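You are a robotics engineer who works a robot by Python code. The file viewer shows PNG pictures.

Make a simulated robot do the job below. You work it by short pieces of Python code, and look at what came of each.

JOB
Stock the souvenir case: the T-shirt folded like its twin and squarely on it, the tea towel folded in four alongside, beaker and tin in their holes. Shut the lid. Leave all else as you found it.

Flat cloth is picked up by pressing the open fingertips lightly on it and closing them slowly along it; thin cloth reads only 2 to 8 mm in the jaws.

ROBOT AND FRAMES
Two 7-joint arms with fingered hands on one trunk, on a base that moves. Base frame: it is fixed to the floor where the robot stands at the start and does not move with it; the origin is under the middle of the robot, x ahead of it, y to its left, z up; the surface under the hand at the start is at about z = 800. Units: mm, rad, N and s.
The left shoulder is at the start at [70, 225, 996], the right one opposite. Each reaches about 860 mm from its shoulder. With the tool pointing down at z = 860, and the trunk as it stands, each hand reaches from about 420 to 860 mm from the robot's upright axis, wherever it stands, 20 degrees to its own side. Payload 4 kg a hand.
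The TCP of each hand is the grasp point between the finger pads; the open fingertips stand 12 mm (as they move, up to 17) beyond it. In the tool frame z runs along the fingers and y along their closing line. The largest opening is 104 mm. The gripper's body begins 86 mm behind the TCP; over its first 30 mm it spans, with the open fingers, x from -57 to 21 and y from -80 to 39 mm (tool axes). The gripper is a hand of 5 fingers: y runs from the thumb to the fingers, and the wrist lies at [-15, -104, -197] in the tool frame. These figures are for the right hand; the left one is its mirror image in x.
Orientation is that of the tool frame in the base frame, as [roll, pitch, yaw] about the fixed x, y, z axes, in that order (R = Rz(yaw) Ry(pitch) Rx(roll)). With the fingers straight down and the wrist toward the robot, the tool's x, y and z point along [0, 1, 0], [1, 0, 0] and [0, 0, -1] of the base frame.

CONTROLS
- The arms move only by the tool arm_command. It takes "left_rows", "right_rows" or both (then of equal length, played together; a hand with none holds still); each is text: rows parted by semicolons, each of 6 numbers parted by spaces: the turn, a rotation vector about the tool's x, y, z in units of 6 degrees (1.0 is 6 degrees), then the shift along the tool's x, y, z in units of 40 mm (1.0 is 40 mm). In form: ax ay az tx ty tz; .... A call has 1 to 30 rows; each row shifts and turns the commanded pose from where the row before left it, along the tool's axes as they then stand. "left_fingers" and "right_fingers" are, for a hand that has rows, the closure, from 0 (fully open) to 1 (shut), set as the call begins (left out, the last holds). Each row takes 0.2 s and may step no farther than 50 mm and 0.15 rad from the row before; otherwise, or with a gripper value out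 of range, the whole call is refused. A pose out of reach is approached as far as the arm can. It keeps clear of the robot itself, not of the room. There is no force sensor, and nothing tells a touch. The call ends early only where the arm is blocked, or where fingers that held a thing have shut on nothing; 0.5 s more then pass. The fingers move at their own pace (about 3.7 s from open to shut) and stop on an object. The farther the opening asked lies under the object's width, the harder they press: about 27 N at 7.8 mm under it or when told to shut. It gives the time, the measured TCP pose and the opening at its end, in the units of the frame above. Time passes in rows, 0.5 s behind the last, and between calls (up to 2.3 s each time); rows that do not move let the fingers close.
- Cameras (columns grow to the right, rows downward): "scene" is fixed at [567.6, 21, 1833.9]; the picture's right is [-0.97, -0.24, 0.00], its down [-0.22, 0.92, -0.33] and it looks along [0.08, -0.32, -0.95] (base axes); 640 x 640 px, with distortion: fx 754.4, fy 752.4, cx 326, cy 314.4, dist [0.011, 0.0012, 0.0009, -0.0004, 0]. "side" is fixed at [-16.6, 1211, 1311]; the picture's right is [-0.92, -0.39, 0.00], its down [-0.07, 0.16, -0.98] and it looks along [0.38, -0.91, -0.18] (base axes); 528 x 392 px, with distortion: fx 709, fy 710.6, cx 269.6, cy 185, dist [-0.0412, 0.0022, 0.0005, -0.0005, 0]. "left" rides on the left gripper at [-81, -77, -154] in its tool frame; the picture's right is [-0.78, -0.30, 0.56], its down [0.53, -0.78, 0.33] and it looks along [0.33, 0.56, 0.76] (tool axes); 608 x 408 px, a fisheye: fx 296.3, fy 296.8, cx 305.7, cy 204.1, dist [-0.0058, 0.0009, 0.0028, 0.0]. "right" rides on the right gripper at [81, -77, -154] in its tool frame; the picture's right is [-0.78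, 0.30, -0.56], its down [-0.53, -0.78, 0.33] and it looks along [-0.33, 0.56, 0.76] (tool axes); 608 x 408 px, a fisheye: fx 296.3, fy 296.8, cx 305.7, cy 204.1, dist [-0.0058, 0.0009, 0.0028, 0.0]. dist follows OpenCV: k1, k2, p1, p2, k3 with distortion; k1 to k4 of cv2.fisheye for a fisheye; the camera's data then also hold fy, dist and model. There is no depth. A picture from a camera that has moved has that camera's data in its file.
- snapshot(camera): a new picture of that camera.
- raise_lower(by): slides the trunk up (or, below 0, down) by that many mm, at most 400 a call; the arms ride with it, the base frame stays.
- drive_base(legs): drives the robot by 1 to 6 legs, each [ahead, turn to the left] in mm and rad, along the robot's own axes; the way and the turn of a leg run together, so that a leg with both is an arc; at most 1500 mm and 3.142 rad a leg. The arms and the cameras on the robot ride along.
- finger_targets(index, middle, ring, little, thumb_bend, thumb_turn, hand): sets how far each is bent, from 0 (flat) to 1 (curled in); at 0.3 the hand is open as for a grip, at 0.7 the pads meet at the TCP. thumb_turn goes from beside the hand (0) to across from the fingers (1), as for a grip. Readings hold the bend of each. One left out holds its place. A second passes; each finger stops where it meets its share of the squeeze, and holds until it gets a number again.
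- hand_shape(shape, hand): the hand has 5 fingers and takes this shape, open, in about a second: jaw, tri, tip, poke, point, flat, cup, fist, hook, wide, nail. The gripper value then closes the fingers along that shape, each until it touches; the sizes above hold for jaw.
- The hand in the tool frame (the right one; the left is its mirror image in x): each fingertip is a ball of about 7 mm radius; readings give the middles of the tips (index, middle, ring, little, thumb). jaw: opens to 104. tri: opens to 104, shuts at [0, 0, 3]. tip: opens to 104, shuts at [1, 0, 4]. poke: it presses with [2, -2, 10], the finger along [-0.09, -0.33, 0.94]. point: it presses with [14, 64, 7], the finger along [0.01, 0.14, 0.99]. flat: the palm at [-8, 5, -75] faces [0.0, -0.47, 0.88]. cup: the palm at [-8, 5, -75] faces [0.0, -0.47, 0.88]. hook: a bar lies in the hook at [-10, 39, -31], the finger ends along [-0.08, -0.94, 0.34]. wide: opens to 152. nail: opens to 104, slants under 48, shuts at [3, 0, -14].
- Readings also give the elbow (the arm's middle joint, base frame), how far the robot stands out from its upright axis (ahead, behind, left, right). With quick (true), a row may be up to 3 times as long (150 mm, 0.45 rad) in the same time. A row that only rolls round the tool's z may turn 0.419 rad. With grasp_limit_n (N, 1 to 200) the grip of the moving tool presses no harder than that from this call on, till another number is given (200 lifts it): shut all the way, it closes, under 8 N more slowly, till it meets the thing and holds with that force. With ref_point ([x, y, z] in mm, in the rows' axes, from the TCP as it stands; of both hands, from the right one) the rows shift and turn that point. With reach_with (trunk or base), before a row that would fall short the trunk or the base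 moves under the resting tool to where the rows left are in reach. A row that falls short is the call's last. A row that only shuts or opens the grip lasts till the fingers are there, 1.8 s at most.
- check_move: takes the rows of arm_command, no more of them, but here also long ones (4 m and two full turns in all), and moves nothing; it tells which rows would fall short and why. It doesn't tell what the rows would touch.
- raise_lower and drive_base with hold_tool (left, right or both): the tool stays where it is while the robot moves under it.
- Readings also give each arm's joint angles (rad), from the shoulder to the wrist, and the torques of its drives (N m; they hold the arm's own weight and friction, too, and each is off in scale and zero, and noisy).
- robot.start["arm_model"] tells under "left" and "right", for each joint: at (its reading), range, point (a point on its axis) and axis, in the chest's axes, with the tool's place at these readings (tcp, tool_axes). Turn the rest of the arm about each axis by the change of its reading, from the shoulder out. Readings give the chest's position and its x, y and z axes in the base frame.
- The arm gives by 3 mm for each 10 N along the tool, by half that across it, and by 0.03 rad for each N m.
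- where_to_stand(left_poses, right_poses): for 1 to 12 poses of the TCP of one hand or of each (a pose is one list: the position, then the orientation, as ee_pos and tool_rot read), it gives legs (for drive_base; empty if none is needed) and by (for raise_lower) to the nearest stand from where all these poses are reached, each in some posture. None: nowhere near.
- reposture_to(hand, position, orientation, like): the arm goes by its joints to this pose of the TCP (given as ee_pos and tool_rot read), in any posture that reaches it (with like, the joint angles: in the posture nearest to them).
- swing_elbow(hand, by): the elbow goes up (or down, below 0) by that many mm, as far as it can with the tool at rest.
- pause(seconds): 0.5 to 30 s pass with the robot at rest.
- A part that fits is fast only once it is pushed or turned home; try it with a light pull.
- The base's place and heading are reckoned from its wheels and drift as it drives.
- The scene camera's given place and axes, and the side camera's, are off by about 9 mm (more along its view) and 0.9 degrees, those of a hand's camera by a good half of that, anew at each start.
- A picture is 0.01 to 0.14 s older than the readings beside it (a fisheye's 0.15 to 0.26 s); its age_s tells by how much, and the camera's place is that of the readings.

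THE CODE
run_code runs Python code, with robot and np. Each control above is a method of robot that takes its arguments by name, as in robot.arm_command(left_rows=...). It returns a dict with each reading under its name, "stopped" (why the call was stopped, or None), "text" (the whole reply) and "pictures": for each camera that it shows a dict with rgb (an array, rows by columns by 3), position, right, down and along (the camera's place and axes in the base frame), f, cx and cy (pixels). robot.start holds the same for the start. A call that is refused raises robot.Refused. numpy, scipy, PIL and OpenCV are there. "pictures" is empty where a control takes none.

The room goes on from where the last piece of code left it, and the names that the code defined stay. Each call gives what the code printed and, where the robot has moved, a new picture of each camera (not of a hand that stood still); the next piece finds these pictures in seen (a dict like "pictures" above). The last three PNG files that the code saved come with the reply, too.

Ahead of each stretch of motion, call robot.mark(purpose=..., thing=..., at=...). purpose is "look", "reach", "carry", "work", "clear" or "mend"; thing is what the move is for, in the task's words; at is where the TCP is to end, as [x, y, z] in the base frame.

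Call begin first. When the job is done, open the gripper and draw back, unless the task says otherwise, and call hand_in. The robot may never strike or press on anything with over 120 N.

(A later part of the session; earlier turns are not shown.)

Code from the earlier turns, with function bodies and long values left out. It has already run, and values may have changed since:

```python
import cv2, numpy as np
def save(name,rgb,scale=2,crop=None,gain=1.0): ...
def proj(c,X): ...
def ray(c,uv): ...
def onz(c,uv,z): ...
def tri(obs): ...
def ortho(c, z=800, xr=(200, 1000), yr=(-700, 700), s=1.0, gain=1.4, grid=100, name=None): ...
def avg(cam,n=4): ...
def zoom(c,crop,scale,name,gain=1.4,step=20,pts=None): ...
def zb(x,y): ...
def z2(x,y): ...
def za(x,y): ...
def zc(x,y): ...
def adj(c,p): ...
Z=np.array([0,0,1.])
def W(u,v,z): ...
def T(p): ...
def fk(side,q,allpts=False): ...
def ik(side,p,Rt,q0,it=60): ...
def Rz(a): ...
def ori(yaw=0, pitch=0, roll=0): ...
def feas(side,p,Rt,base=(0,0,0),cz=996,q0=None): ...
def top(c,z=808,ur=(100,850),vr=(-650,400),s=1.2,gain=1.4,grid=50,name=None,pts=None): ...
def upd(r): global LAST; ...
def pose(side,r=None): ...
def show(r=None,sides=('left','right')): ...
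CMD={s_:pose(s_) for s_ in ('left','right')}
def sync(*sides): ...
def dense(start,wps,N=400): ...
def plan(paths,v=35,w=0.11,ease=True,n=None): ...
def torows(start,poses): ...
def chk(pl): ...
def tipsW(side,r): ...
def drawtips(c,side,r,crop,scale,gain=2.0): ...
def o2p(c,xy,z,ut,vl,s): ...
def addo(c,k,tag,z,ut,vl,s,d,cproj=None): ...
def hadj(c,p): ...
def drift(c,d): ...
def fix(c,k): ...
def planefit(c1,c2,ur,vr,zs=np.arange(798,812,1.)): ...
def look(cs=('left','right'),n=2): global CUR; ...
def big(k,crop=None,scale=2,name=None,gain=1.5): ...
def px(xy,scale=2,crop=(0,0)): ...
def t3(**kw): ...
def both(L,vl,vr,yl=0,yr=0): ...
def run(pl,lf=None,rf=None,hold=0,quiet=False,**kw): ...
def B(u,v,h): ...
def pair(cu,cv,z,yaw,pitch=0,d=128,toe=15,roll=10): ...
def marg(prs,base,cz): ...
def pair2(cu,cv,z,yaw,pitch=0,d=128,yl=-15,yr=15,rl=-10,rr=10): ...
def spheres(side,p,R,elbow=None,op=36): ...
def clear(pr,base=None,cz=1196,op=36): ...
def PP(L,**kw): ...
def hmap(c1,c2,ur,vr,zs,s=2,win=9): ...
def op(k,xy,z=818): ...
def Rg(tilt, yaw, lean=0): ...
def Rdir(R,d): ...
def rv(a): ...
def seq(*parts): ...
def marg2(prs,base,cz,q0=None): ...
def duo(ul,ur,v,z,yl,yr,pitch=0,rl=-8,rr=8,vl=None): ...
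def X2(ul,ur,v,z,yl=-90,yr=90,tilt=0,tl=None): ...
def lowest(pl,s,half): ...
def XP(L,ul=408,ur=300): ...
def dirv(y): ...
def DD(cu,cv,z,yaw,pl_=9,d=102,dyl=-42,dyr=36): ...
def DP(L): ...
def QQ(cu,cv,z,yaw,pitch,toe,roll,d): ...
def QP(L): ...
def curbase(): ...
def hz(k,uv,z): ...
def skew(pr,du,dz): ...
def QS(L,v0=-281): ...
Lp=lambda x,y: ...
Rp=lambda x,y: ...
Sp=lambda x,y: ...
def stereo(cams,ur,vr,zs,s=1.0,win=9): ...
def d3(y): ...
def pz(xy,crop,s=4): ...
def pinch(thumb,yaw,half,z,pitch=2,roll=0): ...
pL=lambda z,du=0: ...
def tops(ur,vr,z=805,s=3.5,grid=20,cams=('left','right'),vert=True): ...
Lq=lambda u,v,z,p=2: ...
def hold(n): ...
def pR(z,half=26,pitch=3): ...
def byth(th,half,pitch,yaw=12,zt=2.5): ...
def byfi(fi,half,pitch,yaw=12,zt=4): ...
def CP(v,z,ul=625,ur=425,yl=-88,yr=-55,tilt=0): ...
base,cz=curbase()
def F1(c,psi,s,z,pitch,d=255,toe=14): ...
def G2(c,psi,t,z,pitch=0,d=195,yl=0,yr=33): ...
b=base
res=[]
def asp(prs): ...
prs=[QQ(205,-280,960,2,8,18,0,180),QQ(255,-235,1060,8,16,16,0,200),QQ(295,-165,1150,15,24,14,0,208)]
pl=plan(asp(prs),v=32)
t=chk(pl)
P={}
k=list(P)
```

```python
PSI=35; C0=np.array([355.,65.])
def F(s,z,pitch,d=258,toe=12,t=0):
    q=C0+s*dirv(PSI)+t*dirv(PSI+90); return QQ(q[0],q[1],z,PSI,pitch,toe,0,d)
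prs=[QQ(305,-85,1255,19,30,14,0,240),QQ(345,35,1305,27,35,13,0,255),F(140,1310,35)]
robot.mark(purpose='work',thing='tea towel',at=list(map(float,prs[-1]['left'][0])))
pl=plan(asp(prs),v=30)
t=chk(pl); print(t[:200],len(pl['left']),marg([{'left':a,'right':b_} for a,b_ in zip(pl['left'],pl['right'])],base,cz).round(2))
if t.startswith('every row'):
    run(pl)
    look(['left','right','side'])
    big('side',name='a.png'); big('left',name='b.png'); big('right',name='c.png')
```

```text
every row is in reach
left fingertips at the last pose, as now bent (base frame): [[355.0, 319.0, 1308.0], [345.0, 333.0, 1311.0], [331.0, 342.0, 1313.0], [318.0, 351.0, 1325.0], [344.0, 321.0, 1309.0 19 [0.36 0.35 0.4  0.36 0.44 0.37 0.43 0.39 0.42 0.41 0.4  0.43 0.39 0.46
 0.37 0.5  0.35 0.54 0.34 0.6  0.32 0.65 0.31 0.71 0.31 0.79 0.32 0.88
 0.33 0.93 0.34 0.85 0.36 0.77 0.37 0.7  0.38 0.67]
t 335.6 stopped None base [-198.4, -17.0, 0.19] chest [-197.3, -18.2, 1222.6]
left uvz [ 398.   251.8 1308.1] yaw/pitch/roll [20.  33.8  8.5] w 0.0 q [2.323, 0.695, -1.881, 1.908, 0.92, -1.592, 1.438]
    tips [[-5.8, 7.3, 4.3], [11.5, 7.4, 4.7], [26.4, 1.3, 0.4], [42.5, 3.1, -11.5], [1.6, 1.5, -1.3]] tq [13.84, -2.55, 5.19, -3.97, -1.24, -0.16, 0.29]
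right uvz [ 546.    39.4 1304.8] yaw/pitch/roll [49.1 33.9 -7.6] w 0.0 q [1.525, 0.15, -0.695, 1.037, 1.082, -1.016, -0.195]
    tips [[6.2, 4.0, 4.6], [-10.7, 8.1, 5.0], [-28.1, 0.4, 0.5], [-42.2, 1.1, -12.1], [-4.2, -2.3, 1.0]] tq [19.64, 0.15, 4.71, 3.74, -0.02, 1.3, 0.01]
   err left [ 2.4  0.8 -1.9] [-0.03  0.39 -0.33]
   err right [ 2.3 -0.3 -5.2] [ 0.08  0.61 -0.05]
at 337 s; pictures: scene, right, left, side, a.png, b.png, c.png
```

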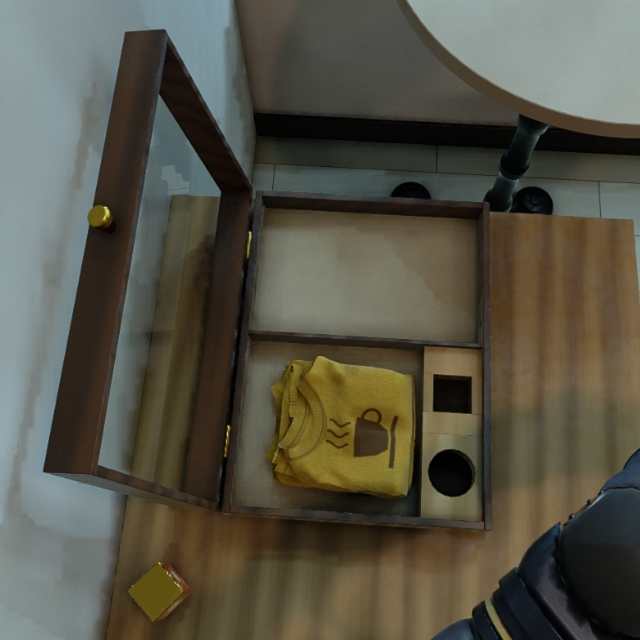

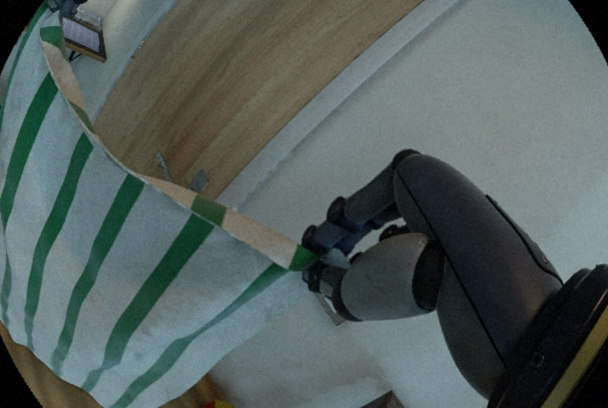

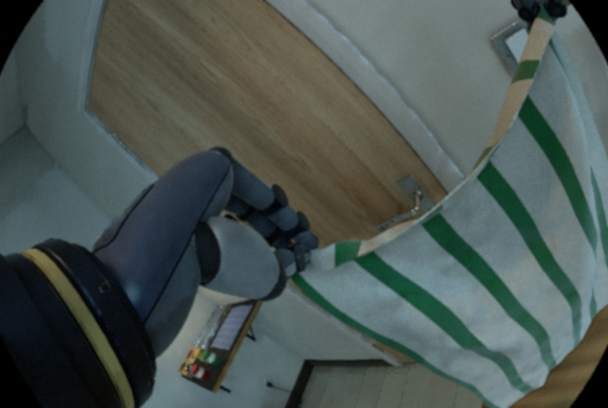

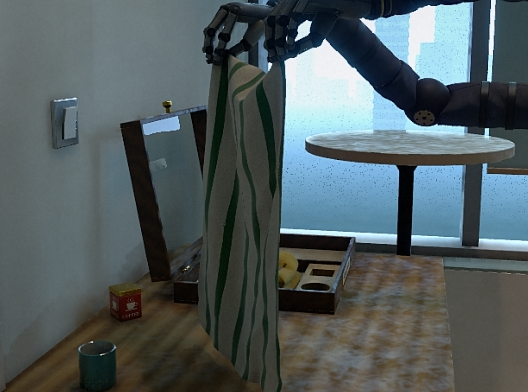

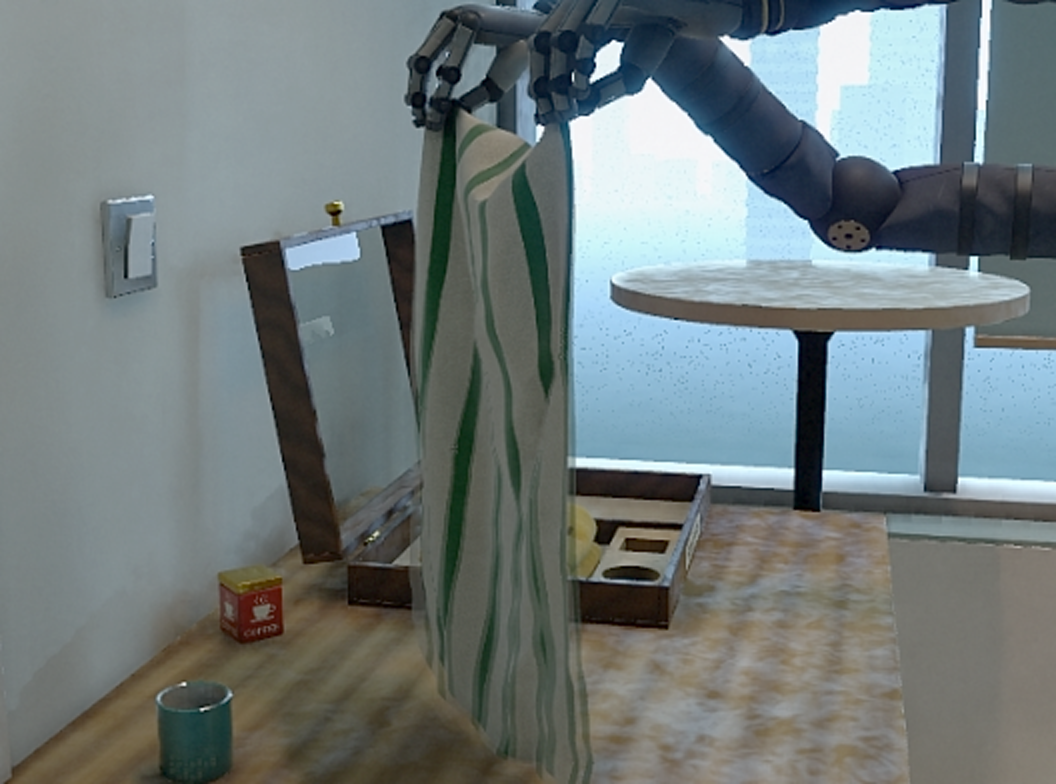

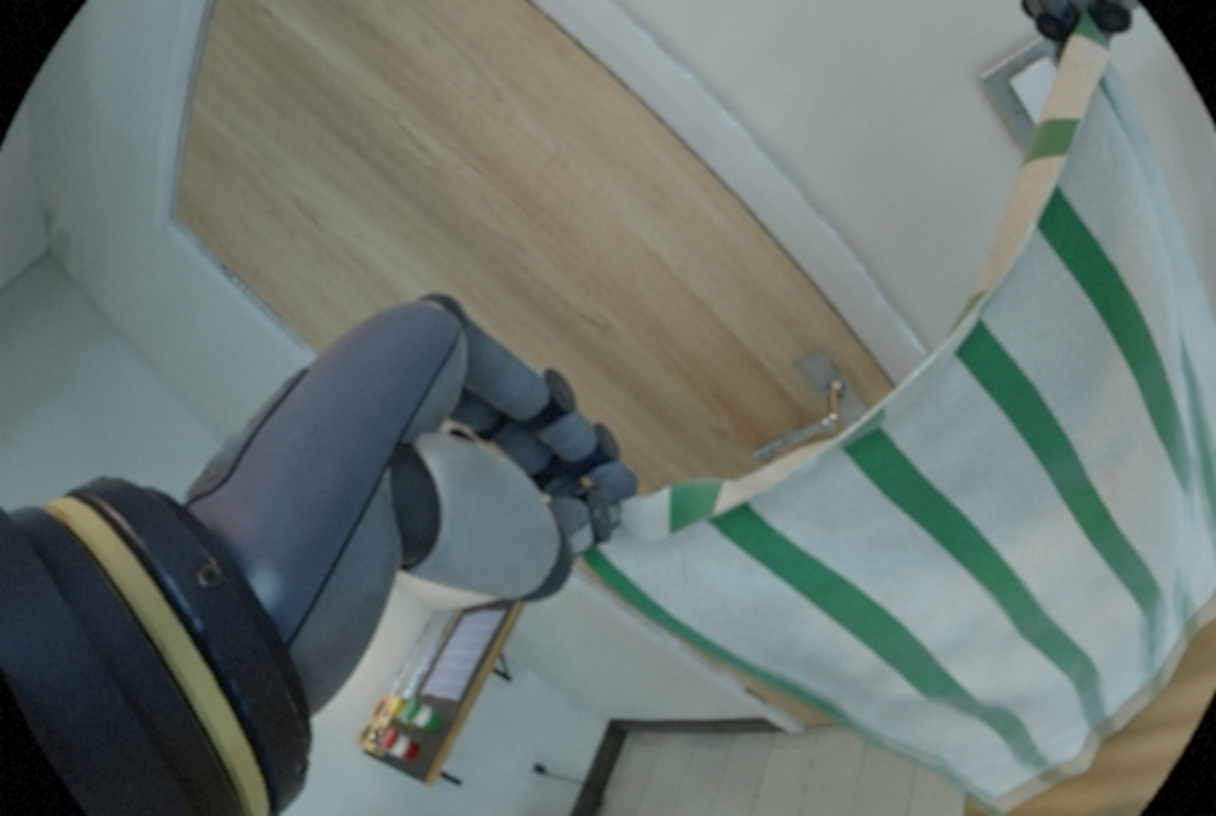

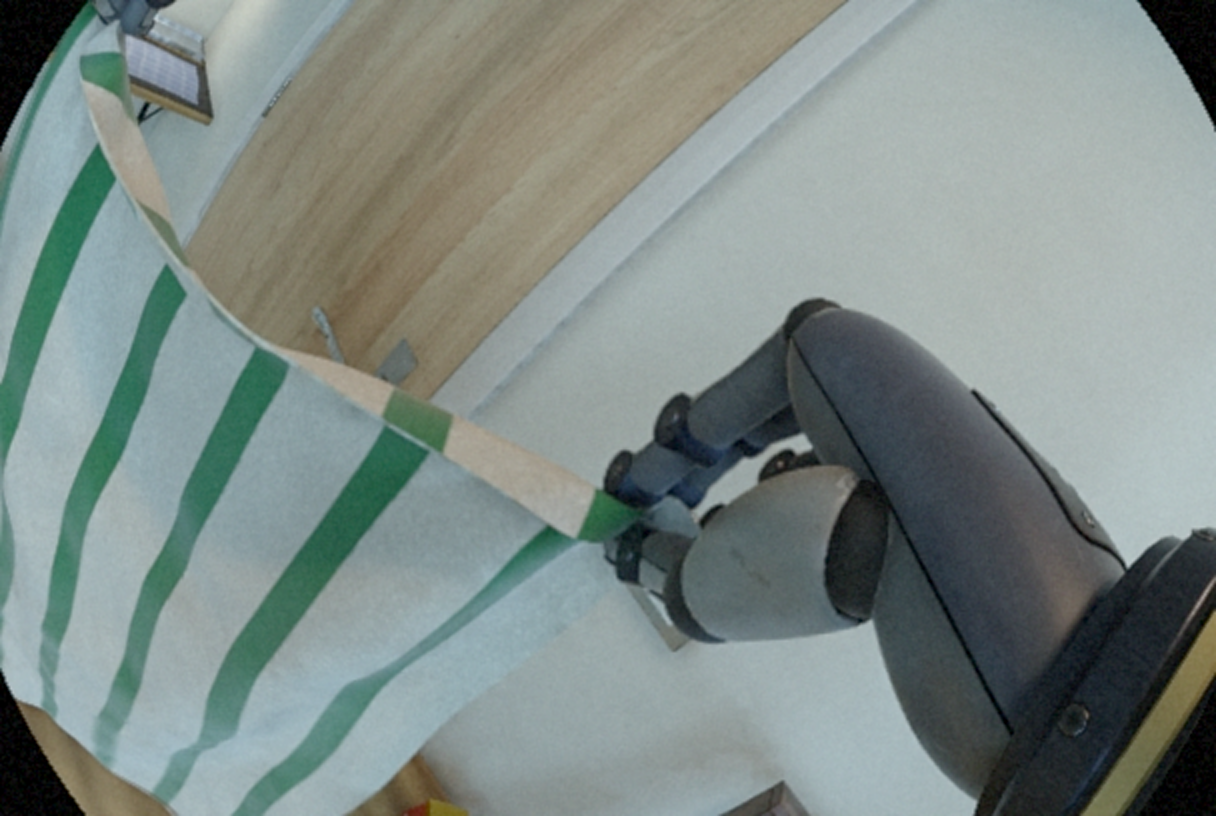

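```python
import time
look(['side'],4); s_=CUR['side']; look(['left','right'],1); CUR['side']=s_
zoom(CUR['side'],(170,250,330,392),6,'a.png',gain=1.8); zoom(CUR['left'],(430,250,608,408),6,'b.png'); zoom(CUR['right'],(0,280,220,408),5,'c.png')
for s in ('left','right'):
    p=pose(s)[0]; print(s,[ (z,proj(CUR['side'],np.r_[p[:2],z]).round(0)) for z in (1305,900,860,820)])
```

```text
left [(1305, array([277.,  60.])), (900, array([277., 347.])), (860, array([277., 373.])), (820, array([277., 398.]))]
right [(1305, array([216.,  60.])), (900, array([219., 293.])), (860, array([220., 314.])), (820, array([220., 336.]))]
at 340 s; pictures: a.png, b.png, c.png
```

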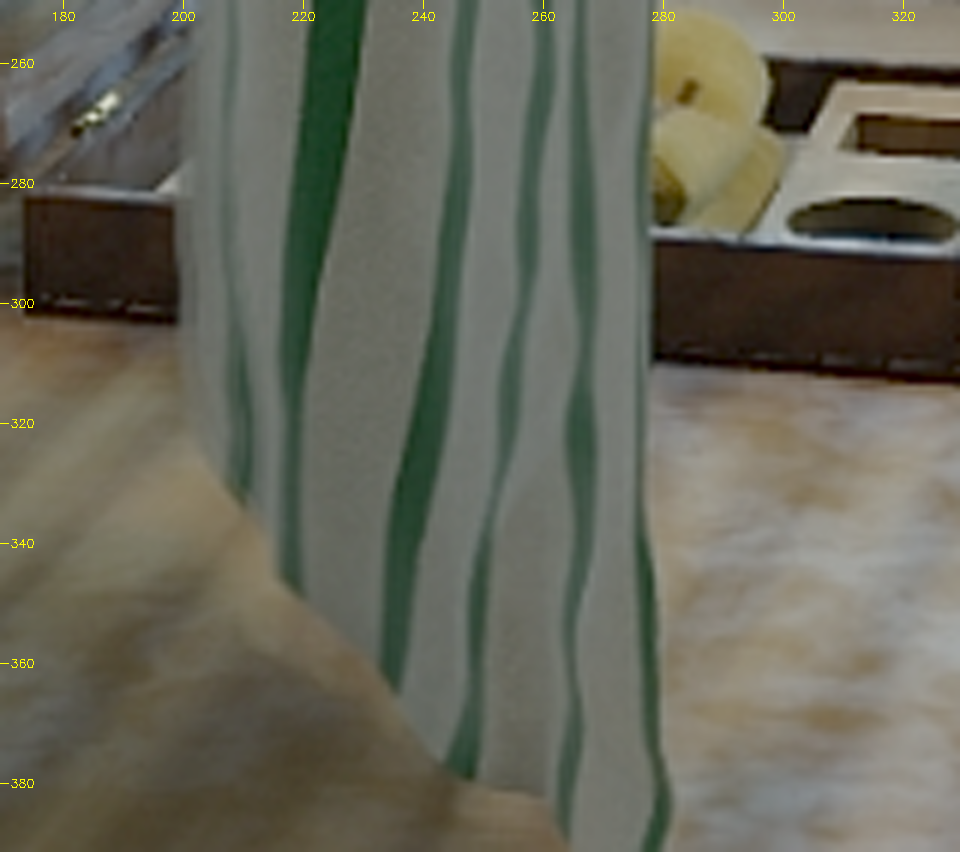

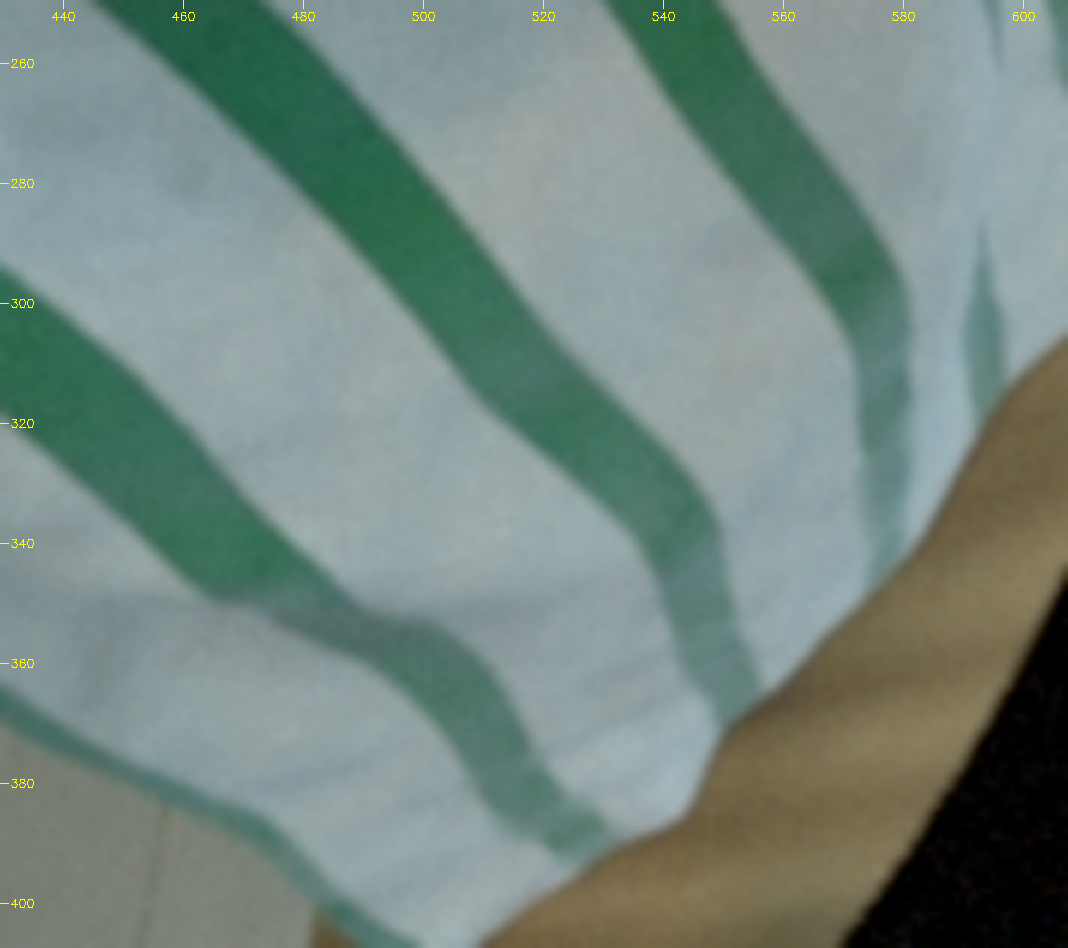

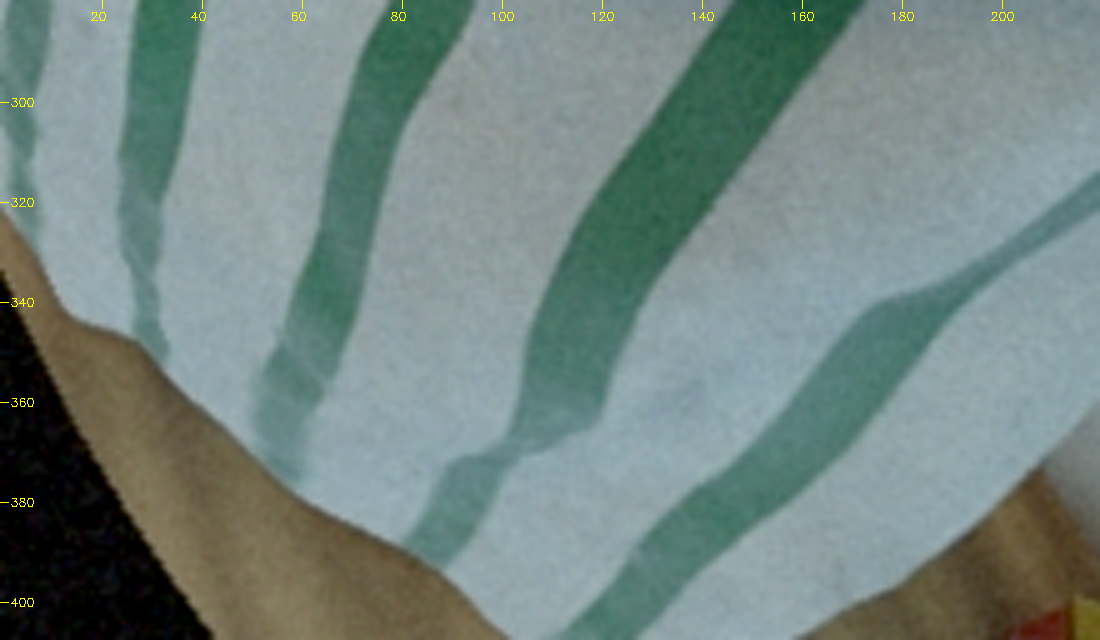

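```python
print(t3(left=(553,367),right=(31,349),side=(246,378)))
print(t3(left=(576,347),right=(56,375),side=(235,364)))
print(t3(left=(594,318),right=(84,391),side=(217,347)))
print(t3(left=(553,367),right=(31,349)),t3(left=(576,347),right=(56,375)),t3(left=(594,318),right=(84,391)))
```

```text
(array([465., 177., 812.]), [2.4, 2.9, 2.2])
(array([496., 129., 810.]), [2.0, 3.3, 1.6])
(array([537.,  88., 819.]), [1.3, 1.0, 0.4])
(array([463., 174., 826.]), [1.8, 1.8]) (array([502., 131., 790.]), [1.5, 1.5]) (array([539.,  89., 812.]), [0.9, 0.9])
at 340 s; pictures: none, as the robot has not moved
```

```python
def F2(s,z,pitch,yl=-12,yr=12,d=266,t=0,pl_=None):
    q=C0+s*dirv(PSI)+t*dirv(PSI+90)
    a=pair2(q[0],q[1],z,PSI,pitch,d=d,yl=yl,yr=yr,rl=0,rr=0)
    if pl_ is not None: a['left']=pair2(q[0],q[1],z,PSI,pl_,d=d,yl=yl,yr=yr,rl=0,rr=0)['left']
    return a
def G2(c,psi,t,z,pitch=0,d=215,yl=0,yr=30):
    q=np.array(c)+t*dirv(psi-90); return pair2(q[0],q[1],z,psi-90,pitch,d=d,yl=yl,yr=yr,rl=0,rr=0)
for PSI,c in [(35,(353,90)),(35,(375,90)),(28,(375,85)),(40,(370,80))]:
  C0=np.array(c,float)
  for czz in (1222,1100):
    o=[]
    for yl,pt in [(-12,15),(-12,-5),(10,-5),(10,15),(-35,-10)]:
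        o.append(marg([F2(20,1180,25),F2(-140,1030,15,yl,12,pl_=pt)],base,czz)[2:].round(2).tolist())
    print(PSI,c,czz,o,marg2([F2(0,900,0),F2(110,825,0),G2(c,PSI,140,812)],base,czz).round(2))
```

```text
35 (353, 90) 1222 [[0.0, 0.37], [0.04, 0.37], [0.17, 0.37], [-0.05, 0.37], [-0.03, 0.37]] [ 0.35  0.87  0.77  0.21 -0.2   0.51]
35 (353, 90) 1100 [[0.06, 0.42], [0.16, 0.42], [0.28, 0.42], [0.18, 0.42], [0.12, 0.42]] [0.27 0.91 0.6  0.49 0.51 0.45]
35 (375, 90) 1222 [[0.05, 0.46], [0.11, 0.46], [0.23, 0.46], [0.06, 0.46], [0.06, 0.46]] [ 0.43  0.83  0.81 -0.44 -0.66 -4.71]
35 (375, 90) 1100 [[0.1, 0.5], [0.22, 0.5], [0.33, 0.5], [0.23, 0.5], [0.18, 0.5]] [0.34 0.86 0.68 0.35 0.11 0.48]
28 (375, 85) 1222 [[-0.22, 0.32], [0.07, 0.32], [0.17, 0.32], [0.09, 0.32], [0.07, 0.32]] [ 0.46  0.89  0.91  0.17 -0.76  0.45]
28 (375, 85) 1100 [[0.03, 0.37], [0.18, 0.37], [0.28, 0.37], [0.14, 0.37], [0.19, 0.37]] [ 0.37  0.93  0.77  0.51 -0.2   0.41]
40 (370, 80) 1222 [[0.15, 0.55], [0.16, 0.55], [0.29, 0.55], [0.02, 0.55], [0.08, 0.55]] [ 0.39  0.82  0.71 -0.55 -0.52 -5.23]
40 (370, 80) 1100 [[0.2, 0.59], [0.27, 0.59], [0.4, 0.59], [0.33, 0.59], [0.2, 0.59]] [0.33 0.85 0.6  0.22 0.4  0.54]
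at 340 s; pictures: none, as the robot has not moved
```

```python
PSI=37; C0=np.array([360.,86.])
def F3(s,z,pitch,yl=-12,yr=12,d=266,t=0,pl_=None,dzr=3):
    a=F2(s,z,pitch,yl,yr,d,t,pl_); a['right']=(a['right'][0]+dzr*Z,a['right'][1]); return a
prs=[F3(162,1314,35),F3(135,1293,34),F3(85,1264,31,-9),F3(-5,1177,22,-3,pl_=17)]
robot.mark(purpose='work',thing='tea towel',at=list(map(float,F3(110,825,0)['left'][0])))
pl=seq((asp(prs[:1]),dict(n=3,ease=False)),(asp(prs[1:]),dict(v=22)))
t=chk(pl); print(t[:30],len(pl['left']),marg([{'left':a,'right':b_} for a,b_ in zip(pl['left'],pl['right'])],base,cz).round(2).min())
if t.startswith('every row'):
    run(pl)
    r=upd(robot.raise_lower(by=-120,hold_tool='both')); show(); base,cz=curbase()
    for s in ('left','right'): print(s,T(pose(s)[0]-CMD[s][0]).round(1))
    look(['left','right','side'])
    big('side',name='a.png'); big('left',name='b.png'); big('right',name='c.png')
```

```text
every row is in reach
left fin 16 0.29
t 343.2 stopped None base [-198.4, -17.0, 0.19] chest [-197.3, -18.2, 1222.1]
left uvz [ 277.   189.1 1175.3] yaw/pitch/roll [33.6 16.6  1.1] w 0.0 q [2.309, 0.572, -1.927, 2.222, 1.304, -1.768, 2.07]
    tips [[-5.8, 7.3, 4.3], [11.5, 7.4, 4.7], [26.4, 1.3, 0.4], [42.5, 3.1, -11.5], [1.6, 1.5, -1.3]] tq [12.04, -2.29, 4.56, -3.72, -0.8, -0.53, 0.14]
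right uvz [ 437.1  -24.1 1175.6] yaw/pitch/roll [49.5 21.3 -4.3] w 0.0 q [1.227, 0.464, -0.73, 1.637, 1.108, -1.227, 0.031]
    tips [[6.2, 4.0, 4.6], [-12.0, 7.8, 5.4], [-28.1, 0.4, 0.5], [-42.2, 1.1, -12.1], [-4.2, -2.3, 1.0]] tq [17.6, 0.05, 6.34, 2.0, 0.0, 0.99, -0.1]
   err left [ 1.  -0.1 -1.7] [-0.16  0.38 -0.21]
   err right [ 1.1 -0.8 -4.4] [ 0.05  0.5  -0.21]
t 345.8 stopped None base [-198.4, -17.0, 0.19] chest [-197.2, -18.0, 1102.3]
left uvz [ 277.   189.4 1176.3] yaw/pitch/roll [33.7 17.   0.8] w 0.0 q [2.485, 0.578, -1.798, 2.005, 1.47, -1.838, 1.784]
    tips [[-5.8, 7.3, 4.3], [11.5, 7.4, 4.7], [27.0, -0.2, -0.4], [43.5, 1.4, -12.5], [1.6, 1.5, -1.3]] tq [11.0, -2.05, 3.47, -4.42, -0.98, -0.26, 0.23]
right uvz [ 437.5  -23.5 1175.8] yaw/pitch/roll [49.6 21.3 -4.3] w 0.0 q [1.503, 0.375, -0.691, 1.445, 1.206, -1.389, 0.019]
    tips [[6.2, 4.0, 4.6], [-12.0, 7.8, 5.4], [-28.1, 0.4, 0.5], [-42.2, 1.1, -12.1], [-4.2, -2.3, 1.0]] tq [17.3, 0.6, 5.6, 1.92, -0.2, 1.18, -0.04]
left [ 1.   0.2 -0.7]
right [ 1.5 -0.3 -4.2]
at 346 s; pictures: scene, right, left, side, a.png, b.png, c.png
```

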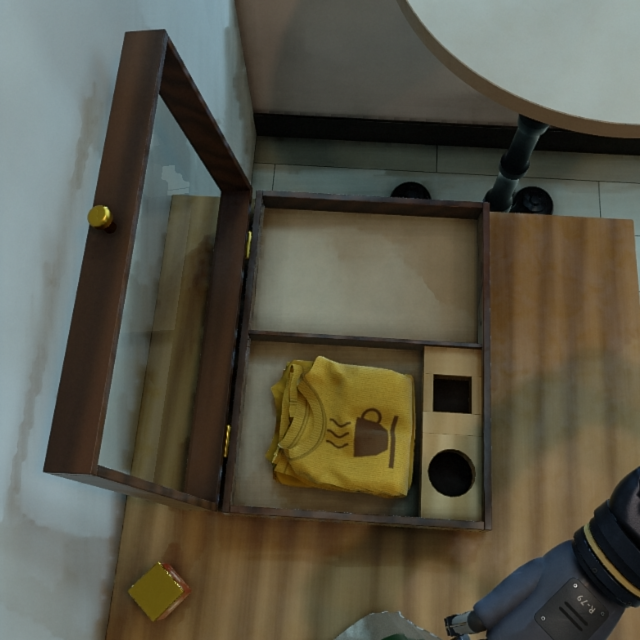

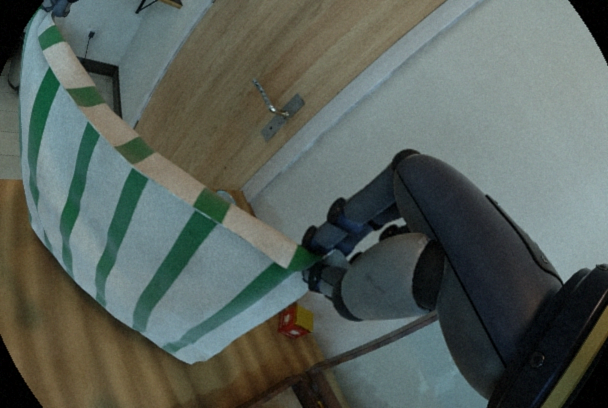

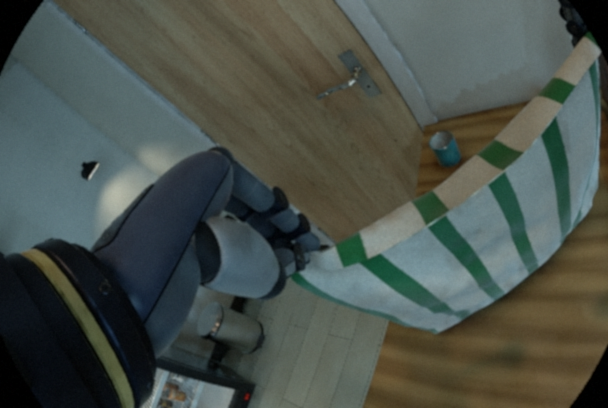

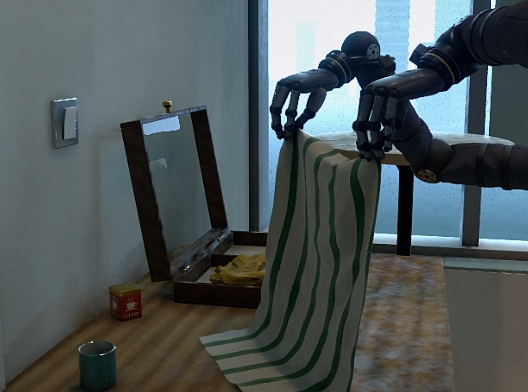

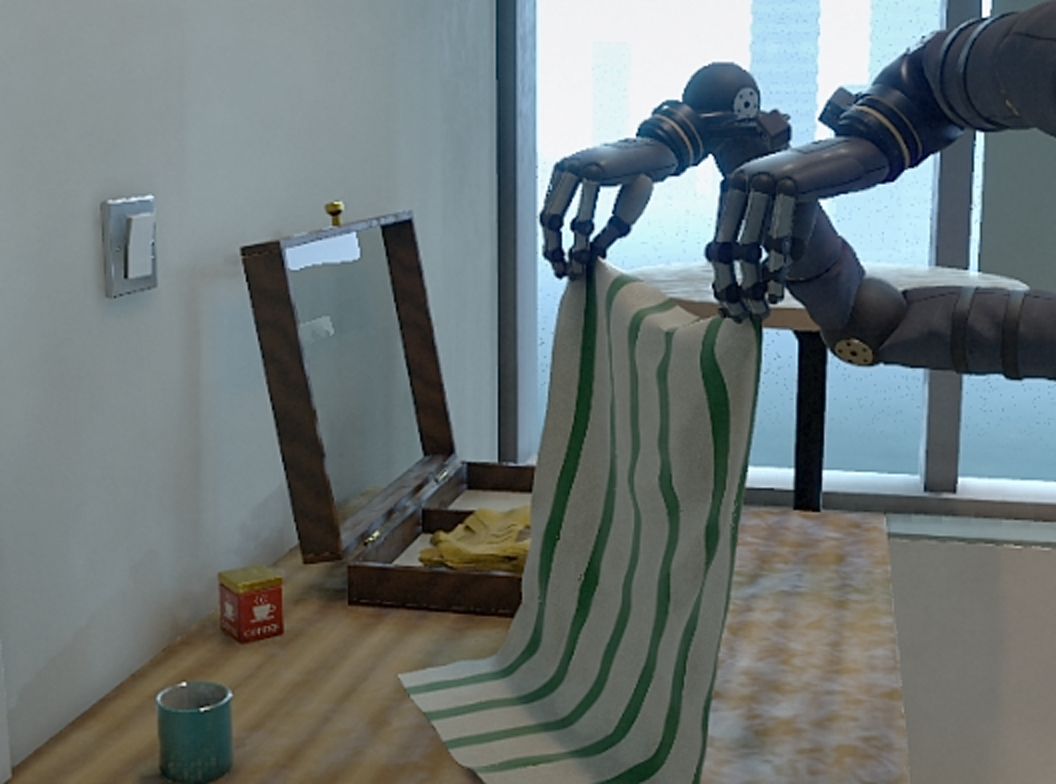

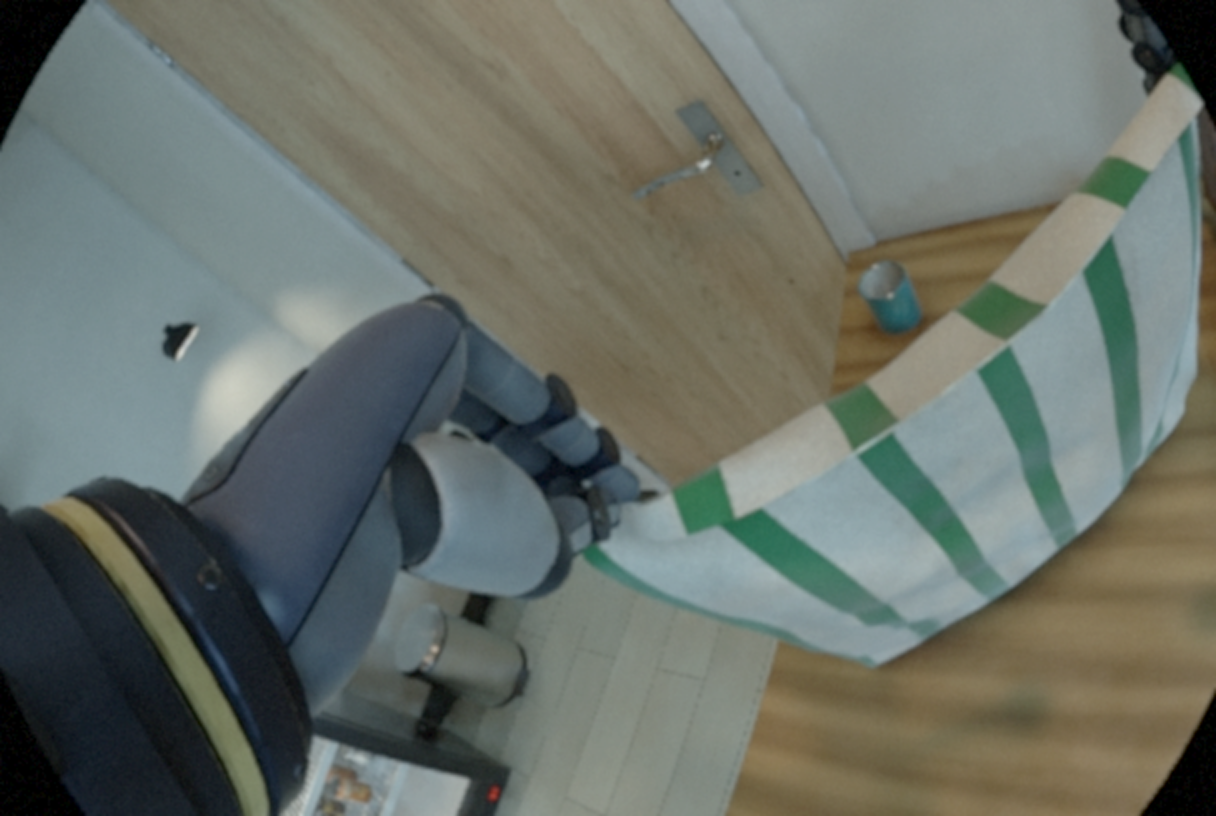

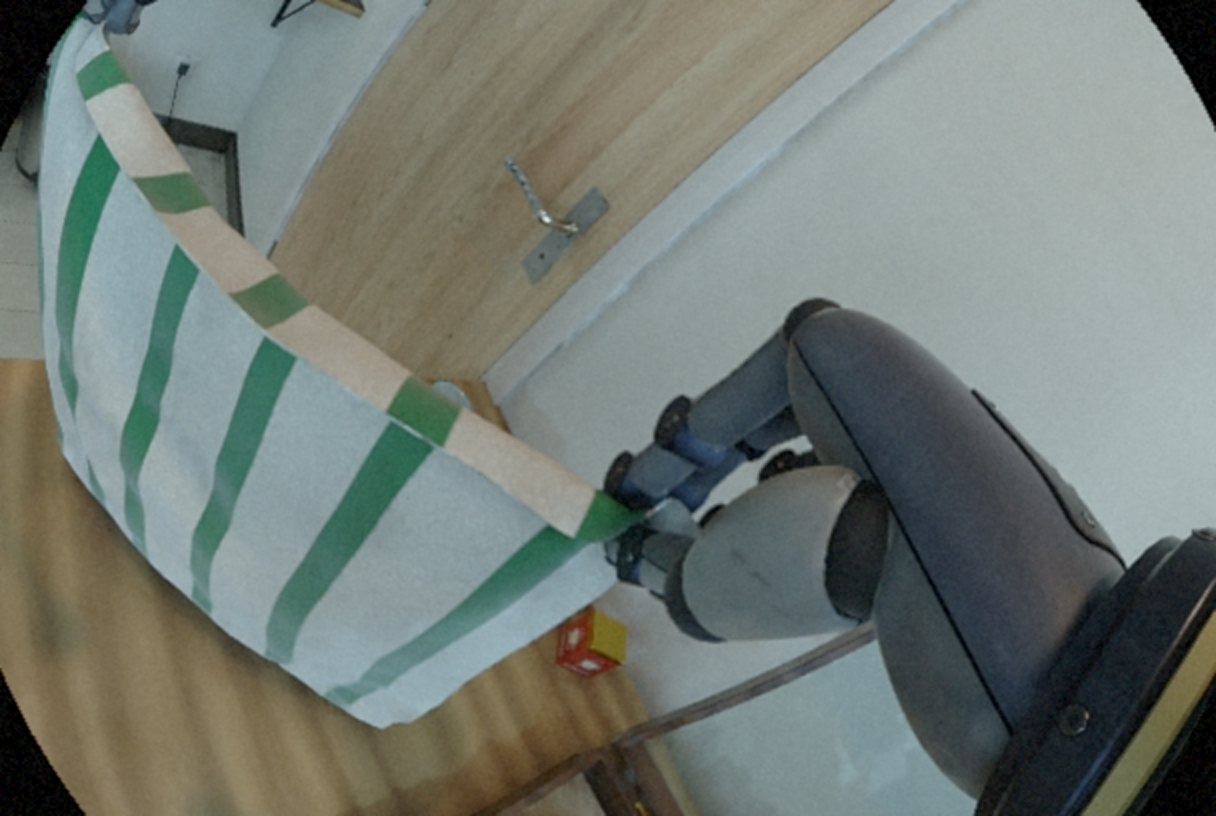

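```python
def ST(uvz): d=np.array(uvz[:2])-C0; return np.array([d@dirv(PSI),d@dirv(PSI+90),uvz[2]]).round(1)
look(['side','scene'],4)
zoom(CUR['side'],(180,300,380,392),5,'a.png',gain=1.8); zoom(CUR['scene'],(310,590,470,640),6,'b.png',gain=1.8)
for nm,p in [('corner',(199.5,337.5)),('s6',(204,346)),('s5',(212,358)),('s4',(223,372.5)),('s3',(238,385))]: h=hz('side',p,804); print(nm,h,ST(h))
```

```text
corner [591.3  18.6 804. ] [ 144.2 -193.   804. ]
s6 [571.5  54.2 804. ] [ 149.8 -152.7  804. ]
s5 [542.7 100.6 804. ] [154.7 -98.3 804. ]
s4 [508.7 151.4 804. ] [158.1 -37.3 804. ]
s3 [473.3 189.9 804. ] [153.   14.8 804. ]
at 346 s; pictures: a.png, b.png
```

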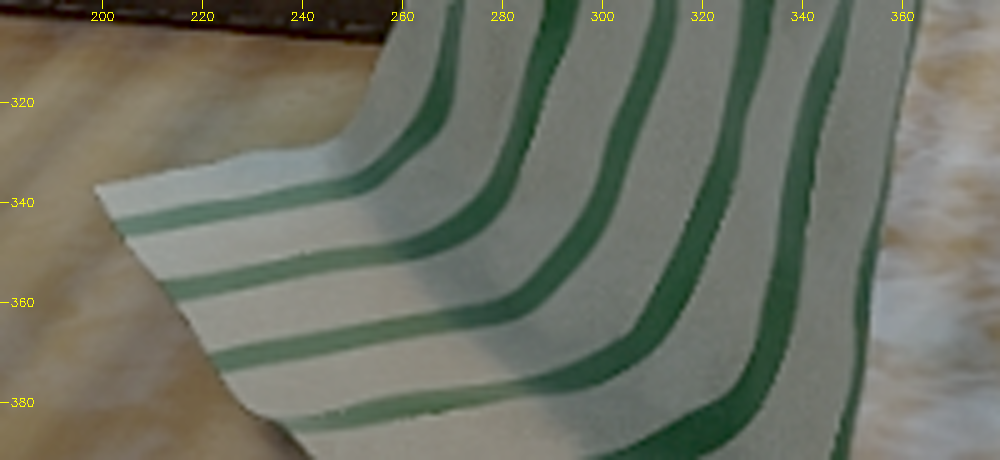

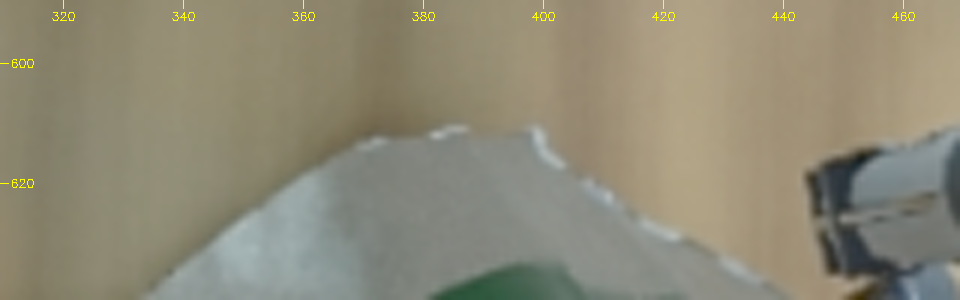

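```python
look(['left','right','scene'],2)
for p in [(336,637),(350,625),(366,615)]: h=hz('scene',p,804); print('scene edge',h,ST(h))
for nm,p in [('R edge',(380,727)),('s6',(335,697)),('s5',(278,660)),('s4',(203,608))]: h=hz('right',px(p),822); print(nm,h,ST(h))
for nm,p in [('L edge',(877,665)),('s2',(928,635)),('s3',(997,592)),('s4',(1068,540))]: h=hz('left',px(p),822); print(nm,h,ST(h))
for nm,l,r in [('s4',(1068,540),(203,608)),('s3',(997,592),(137,548))]: X=t3(left=px(l),right=px(r)); print(nm,X,ST(X[0]))
```

```text
scene edge [550.3 -17.7 804. ] [  89.6 -197.3  804. ]
scene edge [533.7 -32.6 804. ] [  67.3 -199.3  804. ]
scene edge [514.4 -45.5 804. ] [  44.2 -197.9  804. ]
R edge [509.3 -47.1 822. ] [  39.1 -196.1  822. ]
s6 [481.6 -13.2 822. ] [  37.4 -152.4  822. ]
s5 [445.3  26.  822. ] [ 32.  -99.3 822. ]
s4 [396.4  76.  822. ] [ 23.1 -29.9 822. ]
L edge [298.3 205.1 822. ] [ 22.4 132.2 822. ]
s2 [327.1 166.4 822. ] [ 22.1  84.  822. ]
s3 [365.1 113.  822. ] [ 20.3  18.5 822. ]
s4 [408.   55.3 822. ] [ 19.9 -53.4 822. ]
s4 (array([378.,  54., 899.]), [0.4, 0.4]) [ -4.9 -36.4 899. ]
s3 (array([344., 103., 888.]), [1.1, 1.1]) [ -2.5  23.2 888. ]
at 346 s; pictures: none, as the robot has not moved
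```

```python
C0=C0-32*dirv(PSI+90)+27*dirv(PSI); print(C0)   # centre of the half-folded towel
base,cz=curbase()
for fw,h in [(0,0),(40,0),(70,0),(100,0),(0,15),(40,12),(70,10),(0,25)]:
    b=B(-198+fw,19,0.4+h)
    print(fw,h,'mid',marg([F3(-40,960,5,5)],b,cz).round(2),'end',marg([F3(-40,960,5,5),F3(50,870,0),F3(103,825,0),F3(103,825,-15)],b,cz)[4:].round(2),
      'grip',marg2([G2(C0,PSI,-140,812),G2(C0,PSI,0,1140,20)],b,cz).round(2),marg2([G2(C0,PSI,-140,812,yl=-15,yr=15)],b,cz).round(2))
print(marg([F3(-80,1125,18,0,pl_=10),F3(-162,1030,12,8,pl_=-3),F3(-122,1020,8,8,pl_=-3),F3(-47,962,5,5,pl_=0)],base,cz).round(2))
```

```text
[400.82123951  76.6926693 ]
0 0 mid [0.39 0.73] end [ 0.67 -0.3   0.7  -0.92] grip [0.91 0.25 0.93 0.34] [0.89 0.17]
40 0 mid [0.29 0.71] end [ 0.6   0.47  0.68 -0.32] grip [0.86 0.21 0.98 0.32] [0.92 0.14]
70 0 mid [0.2 0.7] end [0.48 0.57 0.63 0.3 ] grip [0.73 0.17 1.   0.3 ] [0.85 0.1 ]
100 0 mid [0.12 0.64] end [0.37 0.65 0.51 0.47] grip [0.61 0.12 0.89 0.28] [0.72 0.07]
0 15 mid [0.47 0.71] end [0.74 0.82 0.73 0.04] grip [0.86 0.34 0.48 0.26] [0.78 0.26]
40 12 mid [0.45 0.69] end [0.67 0.85 0.7  0.66] grip [0.91 0.33 0.74 0.26] [0.93 0.18]
70 10 mid [0.34 0.6 ] end [0.63 0.86 0.68 0.7 ] grip [0.86 0.29 0.89 0.25] [0.94 0.12]
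0 25 mid [0.37 0.67] end [0.5  0.91 0.44 0.7 ] grip [ 0.54  0.31 -0.24  0.18] [0.41 0.14]
[0.31 0.68 0.41 0.61 0.42 0.76 0.42 0.85]
at 346 s; pictures: none, as the robot has not moved
```

```python
pl=seq((asp([F3(-72,1130,18,0,t=6,pl_=10),F3(-120,1076,15,4,t=0,pl_=3),F3(-160,1030,12,8,pl_=-3)]),dict(v=24)),(asp([F3(-122,1018,8,8,pl_=-3),F3(-47,958,5,5,pl_=0)]),dict(v=24)))
t=chk(pl); print(t[:100],len(pl['left']),min(clear({'left':a,'right':b_},base,cz,8)[0] for a,b_ in zip(pl['left'],pl['right'])))
if t.startswith('every row'):
    run(pl)
    r=upd(robot.drive_base(legs=[[42,0.21]],hold_tool='both')); show(); base,cz=curbase()
    for s in ('left','right'): print(s,T(pose(s)[0]-CMD[s][0]).round(1))
    look(['left','right','side'])
    big('side',name='a.png'); big('left',name='b.png'); big('right',name='c.png')
```

```text
every row is in reach
left fingertips at the last pose, as now bent (base frame): [[260.0, 205.0, 95 19 67
t 350.4 stopped None base [-198.4, -17.0, 0.19] chest [-197.2, -18.2, 1103.2]
left uvz [284.1 153.7 956.7] yaw/pitch/roll [41.9 -0.4 -0.2] w 0.0 q [2.185, 0.456, -2.073, 2.072, 1.449, -1.529, 2.236]
    tips [[-5.9, 6.4, 4.8], [11.5, 7.4, 4.7], [27.0, -0.2, -0.4], [43.5, 1.4, -12.5], [3.4, 1.7, -0.4]] tq [14.9, -0.25, 4.32, -2.64, -0.6, -0.66, 0.2]
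right uvz [442.8 -58.1 956. ] yaw/pitch/roll [49.1  4.5 -0.6] w 0.0 q [1.189, 0.449, -0.808, 1.461, 1.161, -1.353, -0.089]
    tips [[6.2, 4.0, 4.6], [-12.0, 7.8, 5.4], [-28.1, 0.4, 0.5], [-42.2, 1.1, -12.1], [-4.2, -2.3, 1.0]] tq [17.3, 0.35, 6.33, 3.01, 0.01, 0.9, -0.09]
   err left [ 0.8 -0.9 -1.3] [-0.44  0.05 -0.12]
   err right [-0.5 -0.3 -5. ] [-0.1   0.6   0.08]
t 353.2 stopped None base [-161.5, -9.5, 0.404] chest [-157.6, -5.8, 1103.1]
left uvz [282.6 157.3 956.6] yaw/pitch/roll [42.3 -0.1 -0.1] w 0.0 q [2.152, 0.225, -1.958, 2.026, 1.47, -1.513, 2.241]
    tips [[-5.9, 6.4, 4.8], [11.5, 7.4, 4.7], [27.0, -0.2, -0.4], [43.5, 1.4, -12.5], [3.4, 1.7, -0.4]] tq [13.63, 1.13, 4.34, -3.21, -0.53, -0.59, 0.23]
right uvz [442.5 -53.7 955.9] yaw/pitch/roll [49.5  4.6 -0.7] w 0.0 q [0.991, 0.845, -0.646, 1.861, 1.206, -1.384, 0.108]
    tips [[6.2, 4.0, 4.6], [-12.0, 7.8, 5.4], [-28.1, 0.4, 0.5], [-42.2, 1.1, -12.1], [-4.2, -2.3, 1.0]] tq [13.89, 3.1, 6.72, 1.63, -0.15, 0.76, -0.03]
left [-0.6  2.7 -1.4]
right [-0.8  4.1 -5.1]
at 354 s; pictures: scene, right, left, side, a.png, b.png, c.png
```

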